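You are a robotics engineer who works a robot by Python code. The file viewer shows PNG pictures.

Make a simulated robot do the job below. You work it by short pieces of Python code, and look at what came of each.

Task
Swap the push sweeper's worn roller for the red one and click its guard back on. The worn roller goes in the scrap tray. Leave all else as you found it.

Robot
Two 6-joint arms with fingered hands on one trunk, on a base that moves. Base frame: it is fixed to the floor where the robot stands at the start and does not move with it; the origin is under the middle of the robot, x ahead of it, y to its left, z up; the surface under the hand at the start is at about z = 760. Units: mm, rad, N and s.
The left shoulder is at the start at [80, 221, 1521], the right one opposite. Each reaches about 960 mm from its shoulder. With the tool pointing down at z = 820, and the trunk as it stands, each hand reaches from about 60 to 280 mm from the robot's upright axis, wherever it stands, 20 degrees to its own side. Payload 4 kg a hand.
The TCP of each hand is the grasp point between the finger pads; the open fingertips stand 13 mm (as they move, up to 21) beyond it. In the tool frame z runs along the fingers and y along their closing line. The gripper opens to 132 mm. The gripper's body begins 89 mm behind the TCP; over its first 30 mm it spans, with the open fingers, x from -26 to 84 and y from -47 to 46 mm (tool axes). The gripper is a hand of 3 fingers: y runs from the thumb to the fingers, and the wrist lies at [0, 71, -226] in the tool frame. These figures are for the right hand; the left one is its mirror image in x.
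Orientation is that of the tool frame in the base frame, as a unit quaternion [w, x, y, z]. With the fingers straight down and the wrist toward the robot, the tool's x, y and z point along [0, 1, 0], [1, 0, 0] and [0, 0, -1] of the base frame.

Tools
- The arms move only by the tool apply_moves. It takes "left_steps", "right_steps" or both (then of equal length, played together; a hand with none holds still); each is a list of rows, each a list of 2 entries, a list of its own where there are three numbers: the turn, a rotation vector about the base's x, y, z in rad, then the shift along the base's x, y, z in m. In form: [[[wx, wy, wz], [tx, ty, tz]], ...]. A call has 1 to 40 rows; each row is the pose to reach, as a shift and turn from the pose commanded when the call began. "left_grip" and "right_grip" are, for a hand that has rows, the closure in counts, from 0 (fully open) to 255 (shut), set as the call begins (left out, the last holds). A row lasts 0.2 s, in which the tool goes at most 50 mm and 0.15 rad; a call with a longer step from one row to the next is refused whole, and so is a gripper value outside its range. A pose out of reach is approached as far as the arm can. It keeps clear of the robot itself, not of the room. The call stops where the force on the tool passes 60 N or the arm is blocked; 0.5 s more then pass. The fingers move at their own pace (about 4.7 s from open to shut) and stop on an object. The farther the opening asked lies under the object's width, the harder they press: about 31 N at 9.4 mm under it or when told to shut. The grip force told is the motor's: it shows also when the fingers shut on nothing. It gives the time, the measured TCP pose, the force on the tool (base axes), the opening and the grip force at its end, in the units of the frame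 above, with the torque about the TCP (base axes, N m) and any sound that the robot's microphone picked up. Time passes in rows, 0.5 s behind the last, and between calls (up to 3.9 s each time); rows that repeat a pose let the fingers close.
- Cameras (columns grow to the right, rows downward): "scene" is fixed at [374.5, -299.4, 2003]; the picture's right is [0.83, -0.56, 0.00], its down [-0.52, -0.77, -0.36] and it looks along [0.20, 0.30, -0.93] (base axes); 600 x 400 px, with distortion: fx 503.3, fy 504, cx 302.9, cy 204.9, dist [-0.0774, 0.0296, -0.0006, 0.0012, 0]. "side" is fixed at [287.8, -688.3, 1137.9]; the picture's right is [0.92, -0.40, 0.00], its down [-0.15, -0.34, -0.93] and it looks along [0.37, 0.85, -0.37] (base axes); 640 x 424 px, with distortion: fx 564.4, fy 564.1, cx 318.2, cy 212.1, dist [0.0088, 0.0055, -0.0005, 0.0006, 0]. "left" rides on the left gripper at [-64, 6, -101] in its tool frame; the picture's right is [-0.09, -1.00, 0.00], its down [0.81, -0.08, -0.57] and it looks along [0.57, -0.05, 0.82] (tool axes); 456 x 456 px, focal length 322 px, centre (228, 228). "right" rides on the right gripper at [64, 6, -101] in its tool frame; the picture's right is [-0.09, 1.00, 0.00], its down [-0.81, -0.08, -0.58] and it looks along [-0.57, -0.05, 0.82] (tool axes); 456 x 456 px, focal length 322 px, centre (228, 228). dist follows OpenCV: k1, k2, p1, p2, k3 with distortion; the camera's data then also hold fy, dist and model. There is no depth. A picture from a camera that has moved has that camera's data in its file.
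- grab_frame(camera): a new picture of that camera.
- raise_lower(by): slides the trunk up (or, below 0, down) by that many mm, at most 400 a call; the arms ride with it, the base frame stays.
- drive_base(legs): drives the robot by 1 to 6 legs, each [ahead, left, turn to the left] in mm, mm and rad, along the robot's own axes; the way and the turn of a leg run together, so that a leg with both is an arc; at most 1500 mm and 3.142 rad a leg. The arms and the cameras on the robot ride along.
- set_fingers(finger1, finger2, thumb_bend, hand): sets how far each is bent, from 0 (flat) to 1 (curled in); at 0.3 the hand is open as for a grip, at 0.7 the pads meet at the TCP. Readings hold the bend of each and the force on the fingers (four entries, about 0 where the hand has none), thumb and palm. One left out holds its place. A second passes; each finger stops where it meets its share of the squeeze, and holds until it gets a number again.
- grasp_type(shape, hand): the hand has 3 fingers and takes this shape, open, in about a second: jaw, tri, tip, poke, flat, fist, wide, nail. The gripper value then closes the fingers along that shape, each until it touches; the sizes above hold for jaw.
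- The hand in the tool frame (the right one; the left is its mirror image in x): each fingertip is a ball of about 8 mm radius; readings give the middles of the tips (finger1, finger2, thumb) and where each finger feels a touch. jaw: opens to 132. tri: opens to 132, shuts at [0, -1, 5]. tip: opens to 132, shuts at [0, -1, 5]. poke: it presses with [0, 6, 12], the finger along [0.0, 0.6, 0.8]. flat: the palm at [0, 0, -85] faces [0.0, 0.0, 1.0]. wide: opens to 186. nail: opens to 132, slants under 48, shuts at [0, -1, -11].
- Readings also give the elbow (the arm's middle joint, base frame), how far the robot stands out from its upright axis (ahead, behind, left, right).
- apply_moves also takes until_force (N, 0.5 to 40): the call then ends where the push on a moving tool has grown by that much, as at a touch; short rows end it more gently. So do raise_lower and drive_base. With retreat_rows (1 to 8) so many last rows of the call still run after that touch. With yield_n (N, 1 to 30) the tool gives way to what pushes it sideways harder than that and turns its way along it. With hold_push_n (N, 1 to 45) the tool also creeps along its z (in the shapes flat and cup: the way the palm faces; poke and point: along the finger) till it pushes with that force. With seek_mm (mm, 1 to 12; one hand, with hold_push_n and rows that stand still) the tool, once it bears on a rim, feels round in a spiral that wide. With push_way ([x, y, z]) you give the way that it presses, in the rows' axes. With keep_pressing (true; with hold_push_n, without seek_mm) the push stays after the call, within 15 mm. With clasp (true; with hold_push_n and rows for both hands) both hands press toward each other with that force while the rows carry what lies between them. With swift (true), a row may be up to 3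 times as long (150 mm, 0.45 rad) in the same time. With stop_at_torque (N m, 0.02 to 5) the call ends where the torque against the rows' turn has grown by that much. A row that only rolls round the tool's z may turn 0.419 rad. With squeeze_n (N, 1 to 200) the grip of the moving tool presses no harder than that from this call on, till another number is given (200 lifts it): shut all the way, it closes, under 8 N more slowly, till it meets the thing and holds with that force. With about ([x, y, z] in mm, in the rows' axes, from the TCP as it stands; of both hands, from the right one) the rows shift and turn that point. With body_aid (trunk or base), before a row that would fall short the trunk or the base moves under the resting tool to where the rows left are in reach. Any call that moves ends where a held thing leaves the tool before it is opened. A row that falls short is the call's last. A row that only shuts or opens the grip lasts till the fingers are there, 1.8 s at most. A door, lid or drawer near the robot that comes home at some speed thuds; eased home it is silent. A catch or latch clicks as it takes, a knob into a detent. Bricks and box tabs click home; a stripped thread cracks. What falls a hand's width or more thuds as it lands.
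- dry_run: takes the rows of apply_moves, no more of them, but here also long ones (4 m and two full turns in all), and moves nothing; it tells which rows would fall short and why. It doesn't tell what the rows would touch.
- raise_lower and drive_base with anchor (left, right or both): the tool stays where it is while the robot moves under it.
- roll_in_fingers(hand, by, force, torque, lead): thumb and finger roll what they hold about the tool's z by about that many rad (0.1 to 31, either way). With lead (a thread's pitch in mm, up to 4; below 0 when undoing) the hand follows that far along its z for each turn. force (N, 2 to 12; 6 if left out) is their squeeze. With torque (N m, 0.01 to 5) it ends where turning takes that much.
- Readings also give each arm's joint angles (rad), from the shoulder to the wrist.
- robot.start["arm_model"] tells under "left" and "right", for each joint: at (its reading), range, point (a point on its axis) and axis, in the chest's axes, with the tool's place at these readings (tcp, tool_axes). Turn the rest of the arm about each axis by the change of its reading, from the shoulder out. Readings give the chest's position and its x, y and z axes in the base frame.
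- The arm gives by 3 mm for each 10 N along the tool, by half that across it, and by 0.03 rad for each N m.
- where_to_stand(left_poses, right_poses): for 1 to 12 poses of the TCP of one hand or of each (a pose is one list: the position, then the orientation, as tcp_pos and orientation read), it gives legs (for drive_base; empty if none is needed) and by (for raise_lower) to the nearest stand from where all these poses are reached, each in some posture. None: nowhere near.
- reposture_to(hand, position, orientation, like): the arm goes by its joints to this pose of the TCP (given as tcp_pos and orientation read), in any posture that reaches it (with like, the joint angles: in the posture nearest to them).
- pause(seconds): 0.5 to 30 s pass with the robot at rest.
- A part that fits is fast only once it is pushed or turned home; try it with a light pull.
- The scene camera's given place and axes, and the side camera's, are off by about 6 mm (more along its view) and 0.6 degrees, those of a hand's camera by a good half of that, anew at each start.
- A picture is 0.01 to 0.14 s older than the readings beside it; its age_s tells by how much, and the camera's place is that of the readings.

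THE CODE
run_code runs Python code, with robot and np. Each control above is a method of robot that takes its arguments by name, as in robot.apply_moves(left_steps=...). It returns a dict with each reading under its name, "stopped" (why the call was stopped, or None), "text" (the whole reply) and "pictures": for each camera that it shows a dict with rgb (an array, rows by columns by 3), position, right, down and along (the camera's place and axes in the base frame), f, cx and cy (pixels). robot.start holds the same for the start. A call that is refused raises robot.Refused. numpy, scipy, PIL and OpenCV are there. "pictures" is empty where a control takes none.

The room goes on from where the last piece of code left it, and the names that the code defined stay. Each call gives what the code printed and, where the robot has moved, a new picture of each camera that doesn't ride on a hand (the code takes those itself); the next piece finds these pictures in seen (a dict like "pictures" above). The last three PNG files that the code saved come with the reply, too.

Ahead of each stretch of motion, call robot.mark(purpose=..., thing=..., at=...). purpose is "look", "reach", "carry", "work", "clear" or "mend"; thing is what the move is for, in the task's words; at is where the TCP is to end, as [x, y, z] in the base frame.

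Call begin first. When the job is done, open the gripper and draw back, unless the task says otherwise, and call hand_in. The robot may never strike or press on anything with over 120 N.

Request:
begin()

```text
The code runs in /workdir/runs/start0.
t: 0.0
left_tcp_pos: [600.5, 221.1, 889.4]
left_orientation: [0.0, 0.707, 0.707, -0.001]
left_force: [-0.7, 0.4, -0.3]
left_torque: [-0.01, 0.0, 0.06]
left_grip_width: 131.7
left_gripper_force: 0.0
left_shape: jaw
left_bend: [0.3, 0.3, 0.3]
left_finger forces: [0.0, 0.0, 0.1, 0.0, 0.1, 0.1]
left_fingertips: [[-11.6, 73.8, 4.6], [12.3, 74.2, 5.2], [-0.5, -75.0, 3.9]]
left_joint angles: [0.0, 0.724, 0.0, 0.513, 0.0, -1.934, 0.0]
left_elbow: [357.4, 223.5, 1262.6]
right_tcp_pos: [562.5, -81.0, 890.0]
right_orientation: [-0.001, 0.707, 0.707, -0.001]
right_force: [-0.7, 0.5, -0.3]
right_torque: [0.0, 0.0, -0.02]
right_grip_width: 131.9
right_gripper_force: 0.1
right_shape: jaw
right_bend: [0.3, 0.3, 0.3]
right_finger forces: [0.0, 0.0, 0.0, 0.0, 0.0, 0.1]
right_fingertips: [[12.1, 73.6, 4.8], [-11.7, 73.8, 4.9], [-0.3, -75.3, 4.4]]
right_joint angles: [-0.248, 0.592, 0.0, 0.754, 0.176, -2.021, 0.269]
right_elbow: [312.6, -160.5, 1229.2]
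trunk travel left (down, up): [-773.0, 67.0]
robot x, y, heading: [2.8, 0.2, -0.0]
stands out: [726.0, 290.0, 293.0, 307.0]
chest position: [5.2, 1.3, 1520.0]
chest axes: [[1.0, 0.0, -0.0035], [0.0, 1.0, -0.0004], [0.0035, 0.0004, 1.0]]
at 0 s; pictures: scene, side
```

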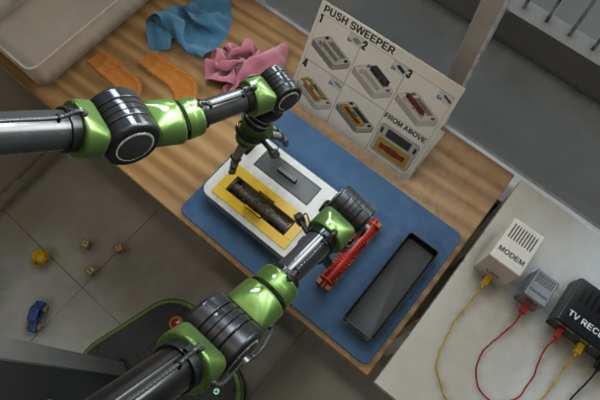

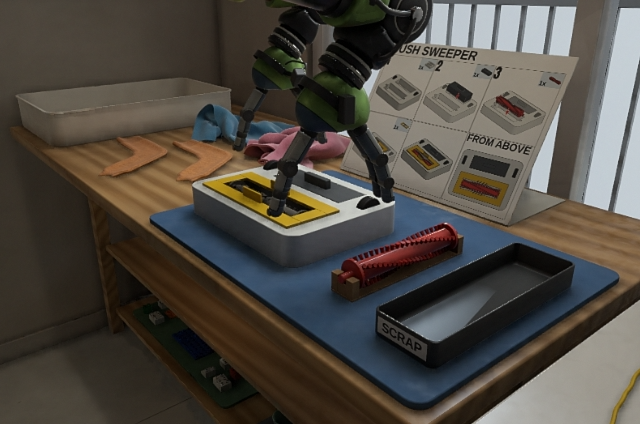

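```python
from PIL import Image
import cv2
print(robot.start.keys())
P=robot.start['pictures']
for k,v in P.items():
    print(k,{a:b for a,b in v.items() if a!='rgb'})
def crop(img,box,s,name):
    im=Image.fromarray(img).crop(box)
    im=im.resize((int(im.width*s),int(im.height*s)),Image.LANCZOS); im.save(name)
crop(P['scene']['rgb'],(285,0,475,180),5,'a.png')
crop(P['side']['rgb'],(335,30,590,230),4,'b.png')
L=robot.grab_frame(camera='left');R=robot.grab_frame(camera='right')
print(L.keys())
l=L['pictures']['left'];r=R['pictures']['right']
print({a:b for a,b in l.items() if a!='rgb'},{a:b for a,b in r.items() if a!='rgb'})
Image.fromarray(np.hstack([l['rgb'],r['rgb']])).resize((1824,912),Image.LANCZOS).save('c.png')
```

```text
dict_keys(['stopped', 'text', 't', 'left_tcp_pos', 'left_orientation', 'left_force', 'left_torque', 'left_grip_width', 'left_gripper_force', 'left_shape', 'left_bend', 'left_finger forces', 'left_fingertips', 'left_joint angles', 'left_elbow', 'right_tcp_pos', 'right_orientation', 'right_force', 'right_torque', 'right_grip_width', 'right_gripper_force', 'right_shape', 'right_bend', 'right_finger forces', 'right_fingertips', 'right_joint angles', 'right_elbow', 'trunk travel left (down, up)', 'robot x, y, heading', 'stands out', 'chest position', 'chest axes', 'pictures', 'arm_model'])
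scene {'position': array([ 374.5, -299.4, 2003. ]), 'right': array([ 0.8305, -0.557 ,  0.    ]), 'down': array([-0.5192, -0.7742, -0.362 ]), 'along': array([ 0.2016,  0.3006, -0.9322]), 'f': 503.3, 'cx': 302.9, 'cy': 204.9, 'fy': 504.0, 'dist': array([-0.0774,  0.0296, -0.0006,  0.0012,  0.    ]), 'model': 'radial', 'age_s': 0.029}
right {'position': array([567.9, -17. , 989.3]), 'right': array([ 9.956e-01, -9.370e-02, -6.000e-04]), 'down': array([-0.0761, -0.8133,  0.5768]), 'along': array([-0.0545, -0.5742, -0.8169]), 'f': 322.0, 'cx': 228.0, 'cy': 228.0, 'age_s': 0.045}
left {'position': array([606.4, 156.8, 990.6]), 'right': array([-0.9958, -0.0917,  0.0011]), 'down': array([-0.0745,  0.8143,  0.5756]), 'along': array([-0.0537,  0.5732, -0.8177]), 'f': 322.0, 'cx': 228.0, 'cy': 228.0, 'age_s': 0.054}
side {'position': array([ 287.8, -688.3, 1137.9]), 'right': array([ 0.9185, -0.3955,  0.    ]), 'down': array([-0.1461, -0.3393, -0.9293]), 'along': array([ 0.3675,  0.8535, -0.3694]), 'f': 564.4, 'cx': 318.2, 'cy': 212.1, 'fy': 564.1, 'dist': array([ 0.0088,  0.0055, -0.0005,  0.0006,  0.    ]), 'model': 'radial', 'age_s': 0.053}
dict_keys(['stopped', 'text', 'taken', 'pictures'])
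{'position': array([606.4, 156.8, 990.6]), 'right': array([-0.9958, -0.0917,  0.0011]), 'down': array([-0.0745,  0.8143,  0.5756]), 'along': array([-0.0537,  0.5732, -0.8177]), 'f': 322.0, 'cx': 228.0, 'cy': 228.0, 'age_s': 0.054} {'position': array([567.9, -17. , 989.3]), 'right': array([ 9.956e-01, -9.370e-02, -6.000e-04]), 'down': array([-0.0761, -0.8133,  0.5768]), 'along': array([-0.0545, -0.5742, -0.8169]), 'f': 322.0, 'cx': 228.0, 'cy': 228.0, 'age_s': 0.045}
at 0 s; pictures: a.png, b.png, c.png
```

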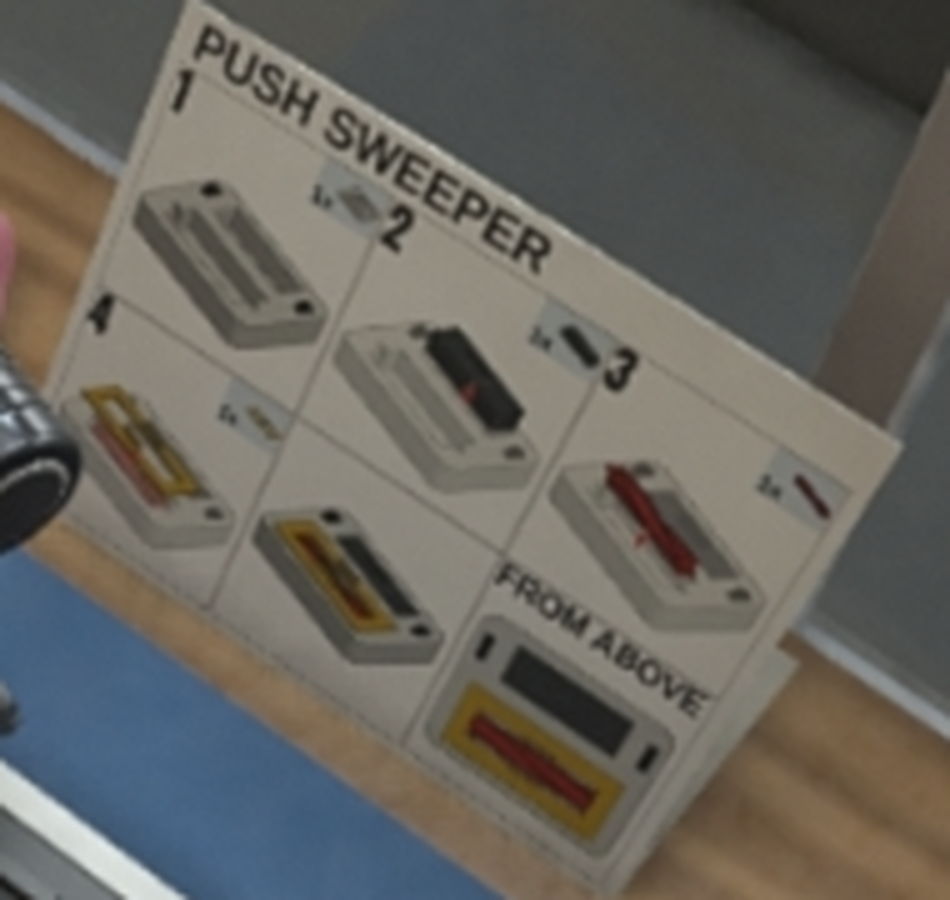

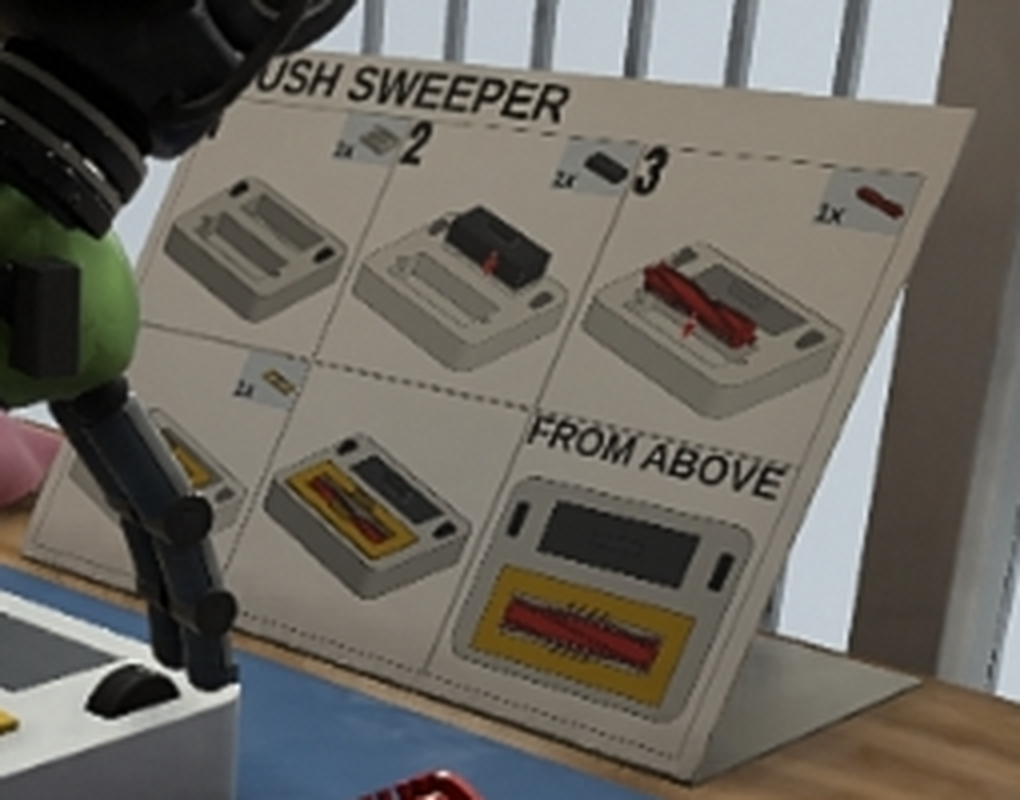

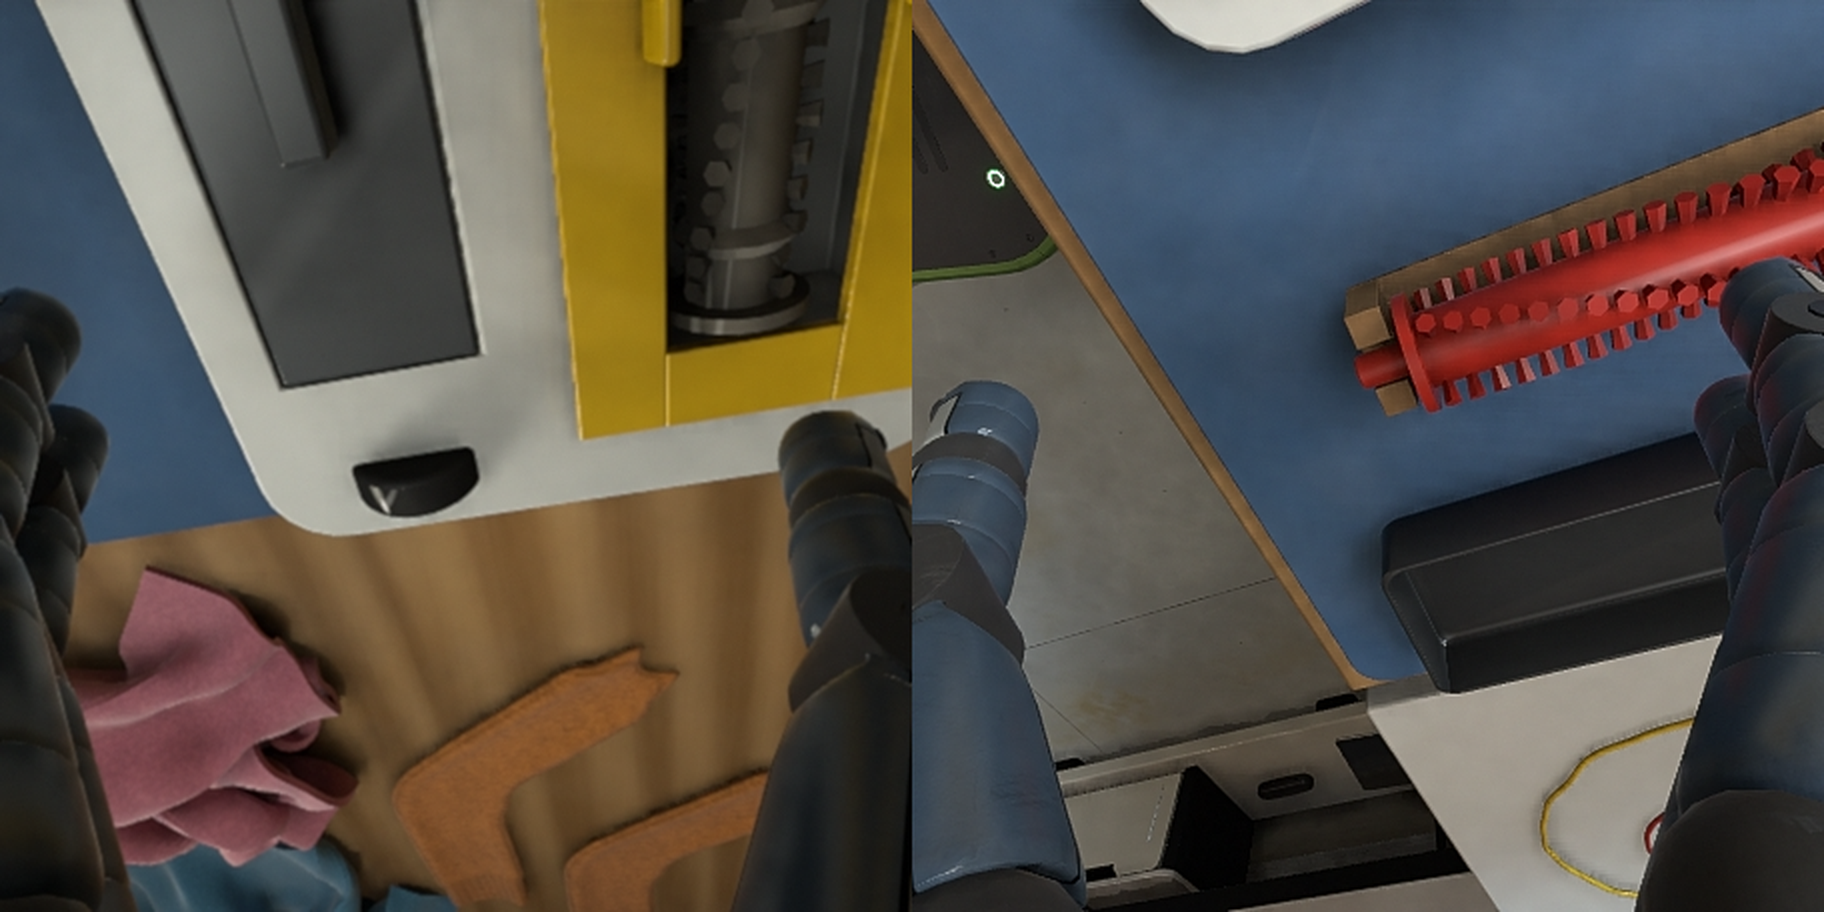

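```python
def avg(cam,n=8):
    ims=[];
    for i in range(n):
        p=robot.grab_frame(camera=cam)['pictures'][cam]; ims.append(p['rgb'].astype(float))
    p=dict(p); p['rgb']=np.clip(np.mean(ims,0),0,255).astype(np.uint8); p['sd']=np.std(ims,0).mean(); return p
S0={c:avg(c) for c in ['scene','side','left','right']}
print({c:S0[c]['sd'] for c in S0})
def crop(img,box,s,name,grid=None,gamma=1.0):
    im=Image.fromarray(img).crop(box)
    im=im.resize((int(im.width*s),int(im.height*s)),Image.BICUBIC)
    a=np.array(im)
    if gamma!=1: a=(255*(a/255.)**gamma).astype(np.uint8)
    a=np.ascontiguousarray(a)
    if grid:
        for x in range((box[0]//grid+1)*grid,box[2],grid):
            X=int((x-box[0]+0.5)*s); cv2.line(a,(X,0),(X,8),(0,255,255),1); cv2.putText(a,str(x),(X-12,20),0,0.4,(0,255,255),1)
        for y in range((box[1]//grid+1)*grid,box[3],grid):
            Y=int((y-box[1]+0.5)*s); cv2.line(a,(0,Y),(8,Y),(0,255,255),1); cv2.putText(a,str(y),(10,Y+4),0,0.4,(0,255,255),1)
    Image.fromarray(a).save(name)
crop(S0['scene']['rgb'],(195,130,355,270),7,'a.png',10,0.8)
crop(S0['side']['rgb'],(180,150,410,280),6,'b.png',10,0.8)
crop(S0['side']['rgb'],(320,210,480,310),8,'c.png',10,0.8)
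```

```text
{'scene': np.float64(0.6938495187244764), 'side': np.float64(0.6891640994876602), 'left': np.float64(5.128421751846395), 'right': np.float64(2.979785022141067)}
at 0 s; pictures: a.png, b.png, c.png
```

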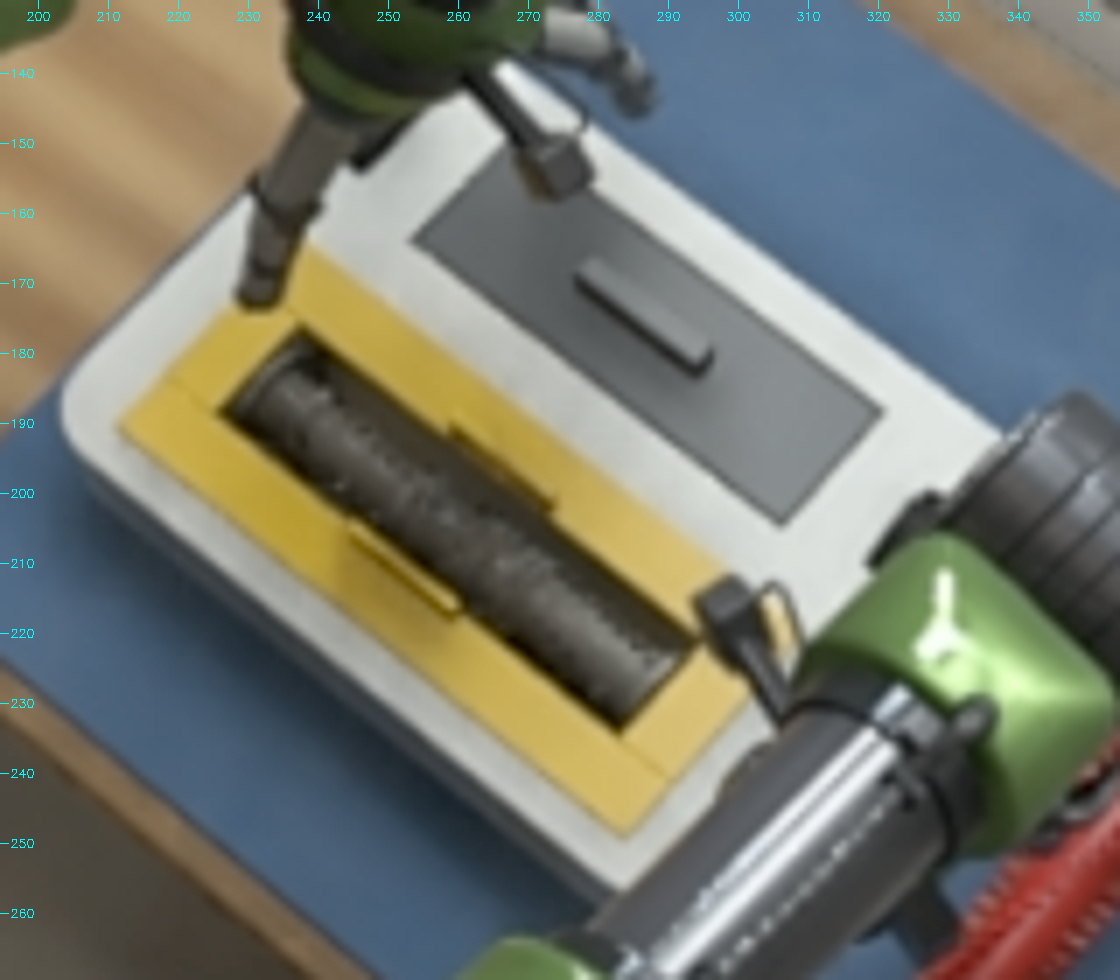

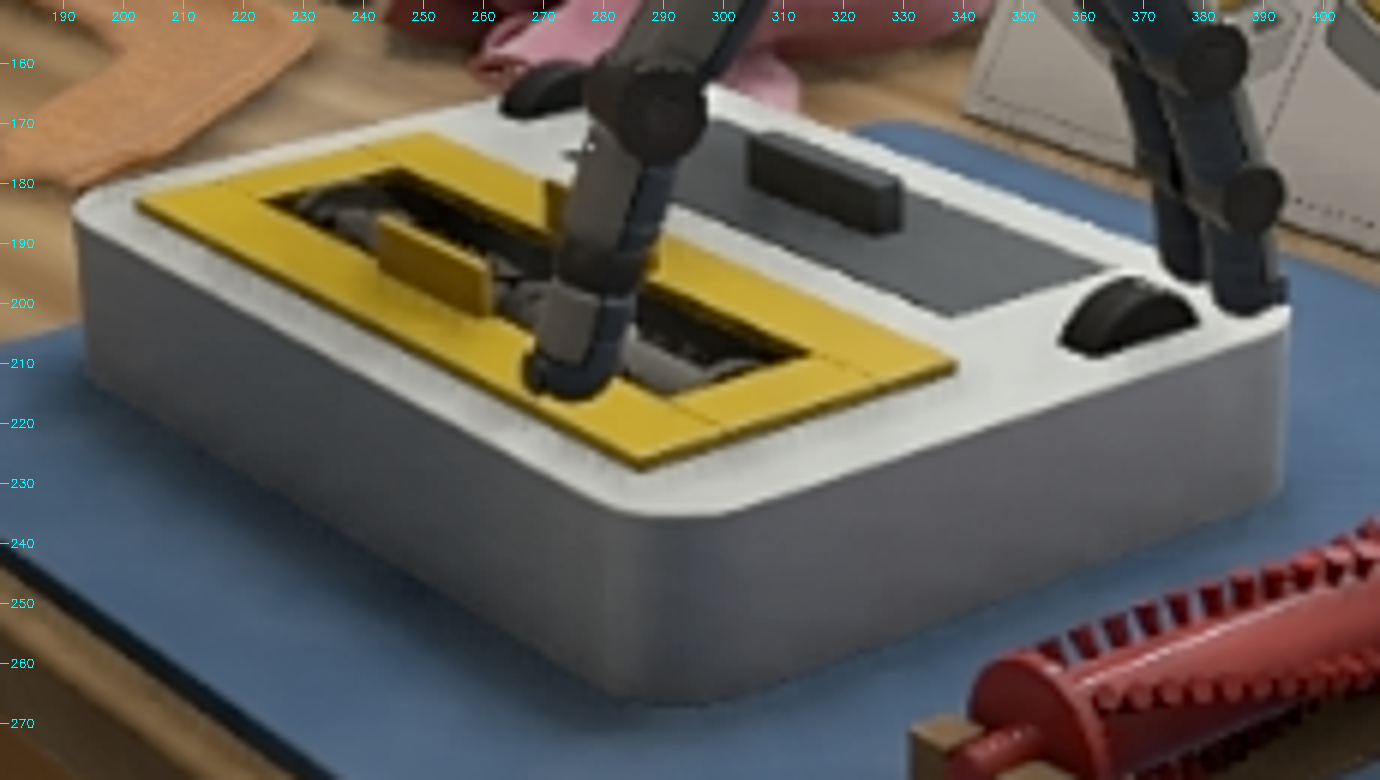

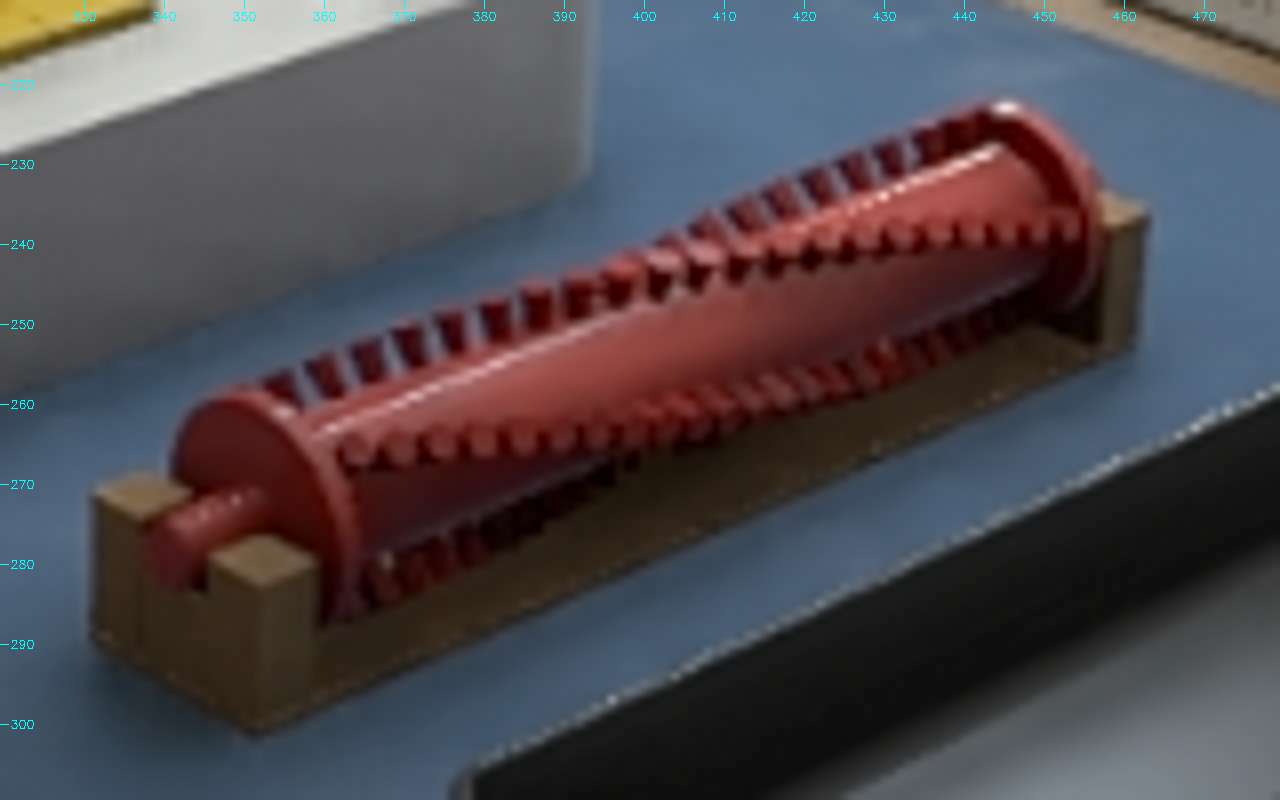

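```python
from scipy.spatial.transform import Rotation as Rot
from scipy.optimize import least_squares
np.set_printoptions(precision=2,suppress=True,linewidth=160)
def KD(p):
    K=np.array([[p['f'],0,p['cx']],[0,p.get('fy',p['f']),p['cy']],[0,0,1.]]); D=np.array(p.get('dist',np.zeros(5)),float); return K,D
def Rc(p): return np.array([p['right'],p['down'],p['along']],float)
def ray(p,uv):
    K,D=KD(p); x=cv2.undistortPoints(np.array([[uv]],float),K,D)[0,0]
    d=Rc(p).T@np.array([x[0],x[1],1]); return np.array(p['position'],float),d/np.linalg.norm(d)
def onz(p,uv,z):
    o,d=ray(p,uv); return o+d*(z-o[2])/d[2]
def proj(p,X):
    K,D=KD(p); X=np.atleast_2d(np.array(X,float)); Xc=(X-p['position'])@Rc(p).T
    return cv2.projectPoints(Xc,np.zeros(3),np.zeros(3),K,D)[0][:,0]
def tri(*obs):
    A=np.zeros((3,3));b=np.zeros(3);rs=[]
    for p,uv in obs:
        o,d=ray(p,uv);M=np.eye(3)-np.outer(d,d);A+=M;b+=M@o;rs.append((o,M))
    X=np.linalg.solve(A,b); return X,[round(float(np.linalg.norm(M@(X-o))),1) for o,M in rs]
sc,sd,lf,rt=S0['scene'],S0['side'],S0['left'],S0['right']
def A(x,y): return (195+x/7-.5,130+y/7-.5)
def B(x,y): return (180+x/6-.5,150+y/6-.5)
def Lc(x,y): return (x/2-.5,y/2-.5)
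pts={'g near-left':[(sc,A(118,430)),(sd,B(135,202))],
'g near-right':[(sc,A(625,838)),(sd,B(641,460))],
'g far-left':[(sd,B(425,131)),(lf,Lc(582,438))],
'w near-left':[(sc,A(218,411)),(sd,B(260,201)),(lf,Lc(841,322))],
'w far-left':[(sc,A(302,323)),(sd,B(397,167)),(lf,Lc(667,353))],
'w near-right':[(sc,A(621,735)),(sd,B(668,398))],
'w far-right':[(sc,A(703,642)),(sd,B(811,353))],
'bin near-right':[(sc,A(782,526)),(sd,B(953,317))],
'bin far-right':[(sc,A(885,411)),(sd,B(1108,268))],
'bin near-left':[(sc,A(411,240)),(sd,B(562,154)),(lf,Lc(480,355))],
}
for k,o in pts.items():
    print(k,*tri(*o),[onz(p,uv,815)[:2] for p,uv in o])
crop(lf['rgb'],(228,0,456,240),4,'a.png',20,0.6)
crop(rt['rgb'],(200,40,456,230),5,'b.png',20,0.8)
crop(sc['rgb'],(300,195,470,375),6,'c.png',10,0.7)
```

```text
g near-left [462.92 240.86 824.51] [6.1, 6.1] [array([457.57, 246.52]), array([474.36, 267.37])]
g near-right [532.36   9.22 822.85] [6.0, 6.0] [array([527.71,  13.16]), array([544.42,  25.12])]
g far-left [560.36 258.48 829.51] [1.3, 1.3] [array([573.69, 300.48]), array([554.89, 268.62])]
w near-left [495.6  221.42 827.06] [7.2, 5.3, 3.7] [array([492.02, 232.49]), array([508.61, 253.66]), array([488.08, 221.94])]
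w far-left [539.79 234.76 826.9 ] [7.4, 5.6, 3.6] [array([536.04, 245.58]), array([555.17, 268.83]), array([535.72, 236.24])]
w near-right [551.44  41.21 823.75] [5.8, 5.8] [array([547.17,  45.62]), array([564.65,  60.1 ])]
w far-right [594.57  53.42 824.62] [6.2, 6.2] [array([590.51,  58.49]), array([610.28,  74.72])]
bin near-right [644.23  75.62 819.24] [6.9, 6.9] [array([638.78,  79.59]), array([655.92,  84.21])]
bin far-right [699.8   91.86 819.77] [6.2, 6.2] [array([695.36,  96.01]), array([712.42, 102.24])]
bin near-left [592.26 242.71 821.84] [8.3, 6.9, 3.6] [array([587.57, 251.95]), array([605.69, 261.12]), array([591.43, 242.  ])]
at 0 s; pictures: a.png, b.png, c.png
```

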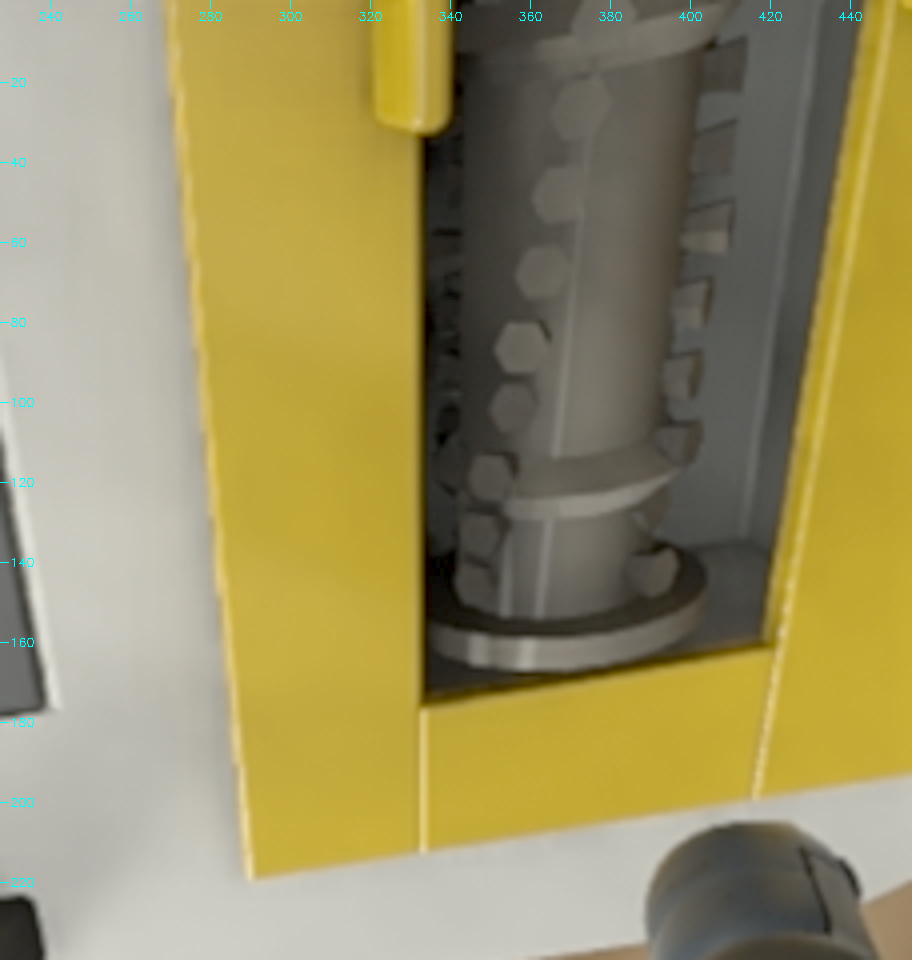

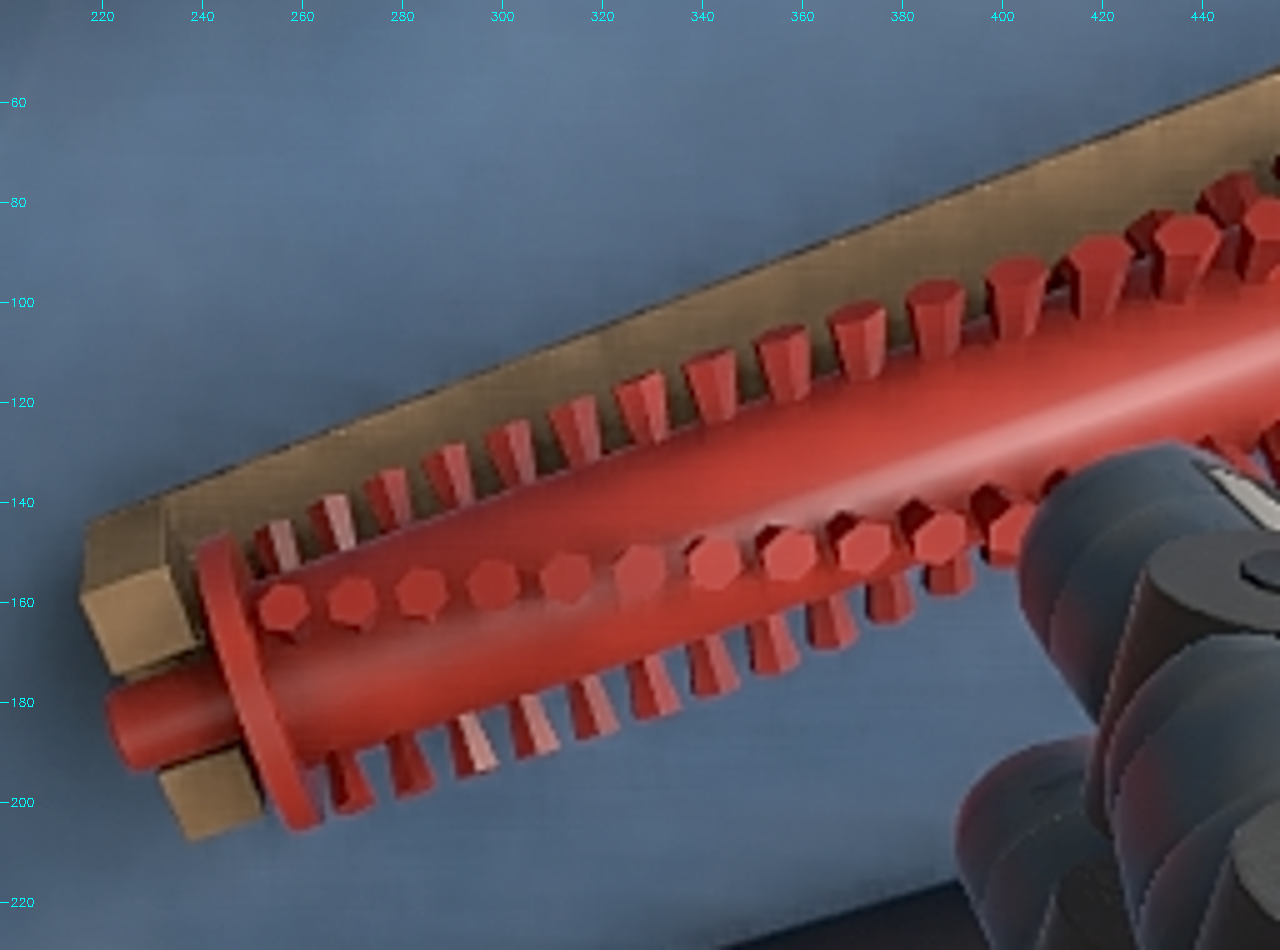

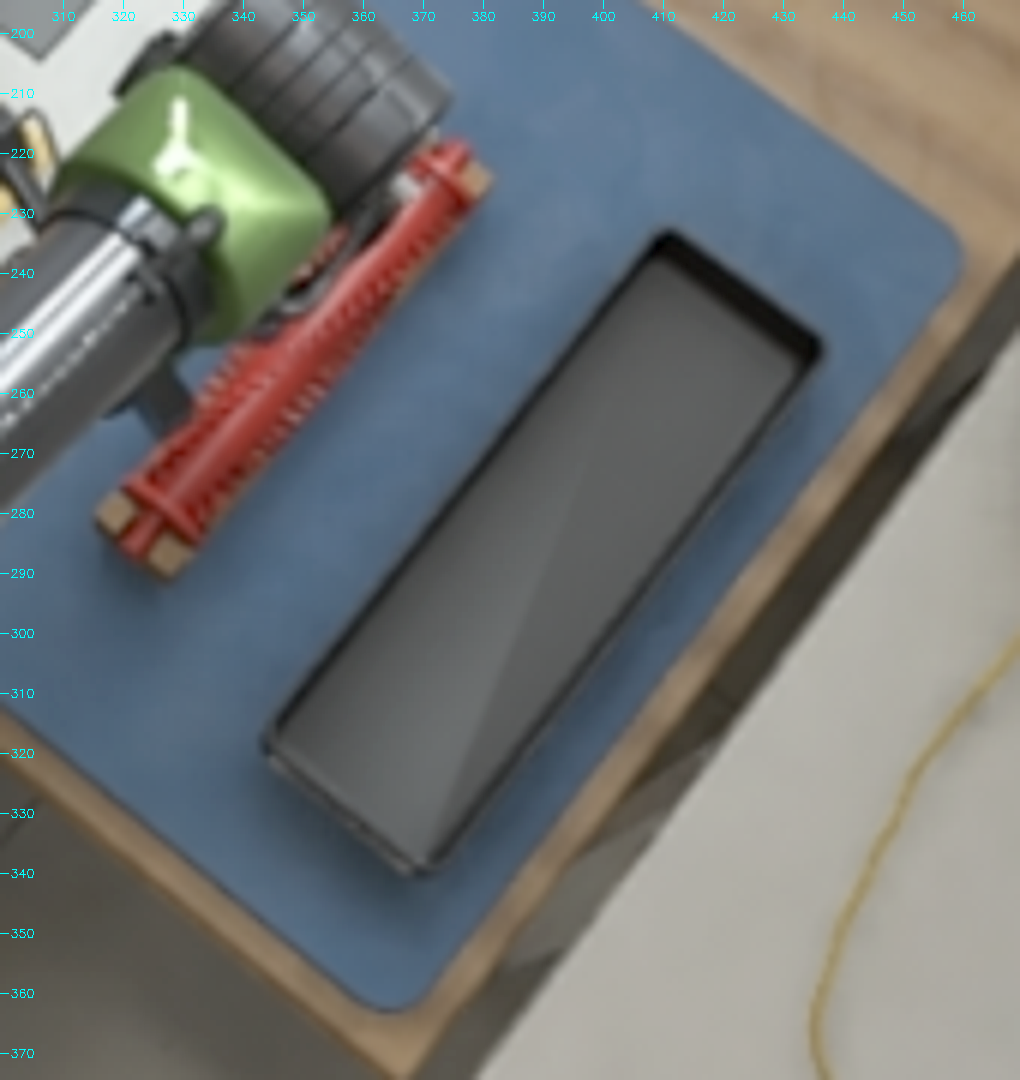

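```python
st=robot.start
def Rq(q): return Rot.from_quat([q[1],q[2],q[3],q[0]])
def tips(r,h): return np.array(r[h+'_tcp_pos'])+Rq(r[h+'_orientation']).apply(np.array(r[h+'_fingertips']))
def view(p,box,s,name=None,pts=(),lines=(),circ=(),gamma=0.7,grid=10):
    crop(p['rgb'],box,s,'/tmp/_t.jpg' if False else '/tmp/_t.bmp',grid,gamma)
    a=np.array(Image.open('/tmp/_t.bmp'))
    f=lambda uv:(int(round((uv[0]-box[0]+.5)*s)),int(round((uv[1]-box[1]+.5)*s)))
    for X in pts: cv2.drawMarker(a,f(proj(p,X)[0]),(0,255,0),cv2.MARKER_CROSS,10,1)
    for Ls in lines:
        uv=proj(p,Ls)
        for i in range(len(uv)-1): cv2.line(a,f(uv[i]),f(uv[i+1]),(255,0,255),1,cv2.LINE_AA)
    for X,r in circ:
        d=(np.array(X)-p['position'])@p['along']; cv2.circle(a,f(proj(p,X)[0]),int(r*p['f']/d*s),(0,255,0),1,cv2.LINE_AA)
    if name: Image.fromarray(a).save(name)
    return a
TL,TR=tips(st,'left'),tips(st,'right');print(TL,TR)
cc=[(x,8) for x in list(TL)+list(TR)]
view(sd,(220,120,410,230),7,'a.png',circ=cc,gamma=0.55)
view(sc,(215,120,305,185),12,'b.png',circ=cc,gamma=0.6)
Image.fromarray(np.hstack([view(lf,(0,0,456,456),2,circ=cc[:3],grid=50,gamma=0.5),view(rt,(0,0,456,456),2,circ=cc[3:],grid=50,gamma=0.6)])).save('c.png')
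print(proj(sd,TL),proj(sd,TR),proj(sc,TL))
print(st['arm_model'])
```

```text
[[674.29 209.49 884.71]
 [674.69 233.39 884.08]
 [525.49 220.59 885.61]] [[636.09 -68.9  884.99]
 [636.29 -92.7  884.89]
 [487.19 -81.3  885.81]]
[[318.16 141.24]
 [313.14 138.5 ]
 [234.89 147.98]] [[374.6  192.52]
 [383.58 198.27]
 [271.26 211.42]] [[289.11 146.84]
 [284.04 139.85]
 [235.75 173.57]]
{'left': {'at': [0.0, 0.72449, 0.0, 0.5126, 0.0, -1.93313, 0.0], 'range': [[-1.8675, 1.8675], [-1.15192, 2.16421], [0.0, 0.0], [0.03491, 2.56563], [-2.86234, 2.86234], [-2.00713, 2.00713], [-3.00197, 3.00197]], 'point': [[74.4, 220.2, 104.1], [74.7, 220.2, 0.5], [149.6, 220.3, -83.5], [352.6, 220.3, -254.2], [443.8, 220.4, -325.6], [663.8, 220.4, -401.0], [619.1, 220.4, -454.9]], 'axis': [[-0.0035, -0.0004, 1.0], [0.0, -1.0, -0.0004], [0.0, 0.0, 0.0], [0.0, -1.0, -0.0004], [-0.946, -0.0001, 0.3242], [0.0, -1.0, -0.0004], [0.6384, -0.0004, 0.7697]], 'slides': [False, False, False, False, False, False, False], 'tcp': [594.4, 220.5, -627.0], 'tool_axes': [[0.0001, 1.0, 0.0004], [1.0, -0.0001, 0.0057], [0.0057, 0.0004, -1.0]]}, 'right': {'at': [-0.24853, 0.59219, 0.0, 0.75346, 0.17593, -2.02022, 0.26948], 'range': [[-1.8675, 1.8675], [-1.15192, 2.16421], [0.0, 0.0], [0.03491, 2.56563], [-2.86234, 2.86234], [-2.00713, 2.00713], [-3.00197, 3.00197]], 'point': [[74.4, -221.5, 103.9], [74.7, -221.4, 0.3], [135.9, -205.9, -92.8], [309.1, -162.1, -288.8], [404.6, -137.9, -349.9], [624.5, -82.1, -401.0], [579.8, -82.1, -454.8]], 'axis': [[0.0035, 0.0004, -1.0], [0.246, -0.9693, 0.0005], [0.0, 0.0, 0.0], [0.246, -0.9693, 0.0005], [0.9456, 0.2398, -0.2198], [0.2049, -0.9639, -0.1703], [-0.6384, 0.0003, -0.7697]], 'slides': [False, False, False, False, False, False, False], 'tcp': [555.1, -82.0, -627.0], 'tool_axes':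 [[0.0, 1.0, 0.0004], [1.0, 0.0, 0.0057], [0.0057, 0.0004, -1.0]]}}
at 0 s; pictures: a.png, b.png, c.png
```

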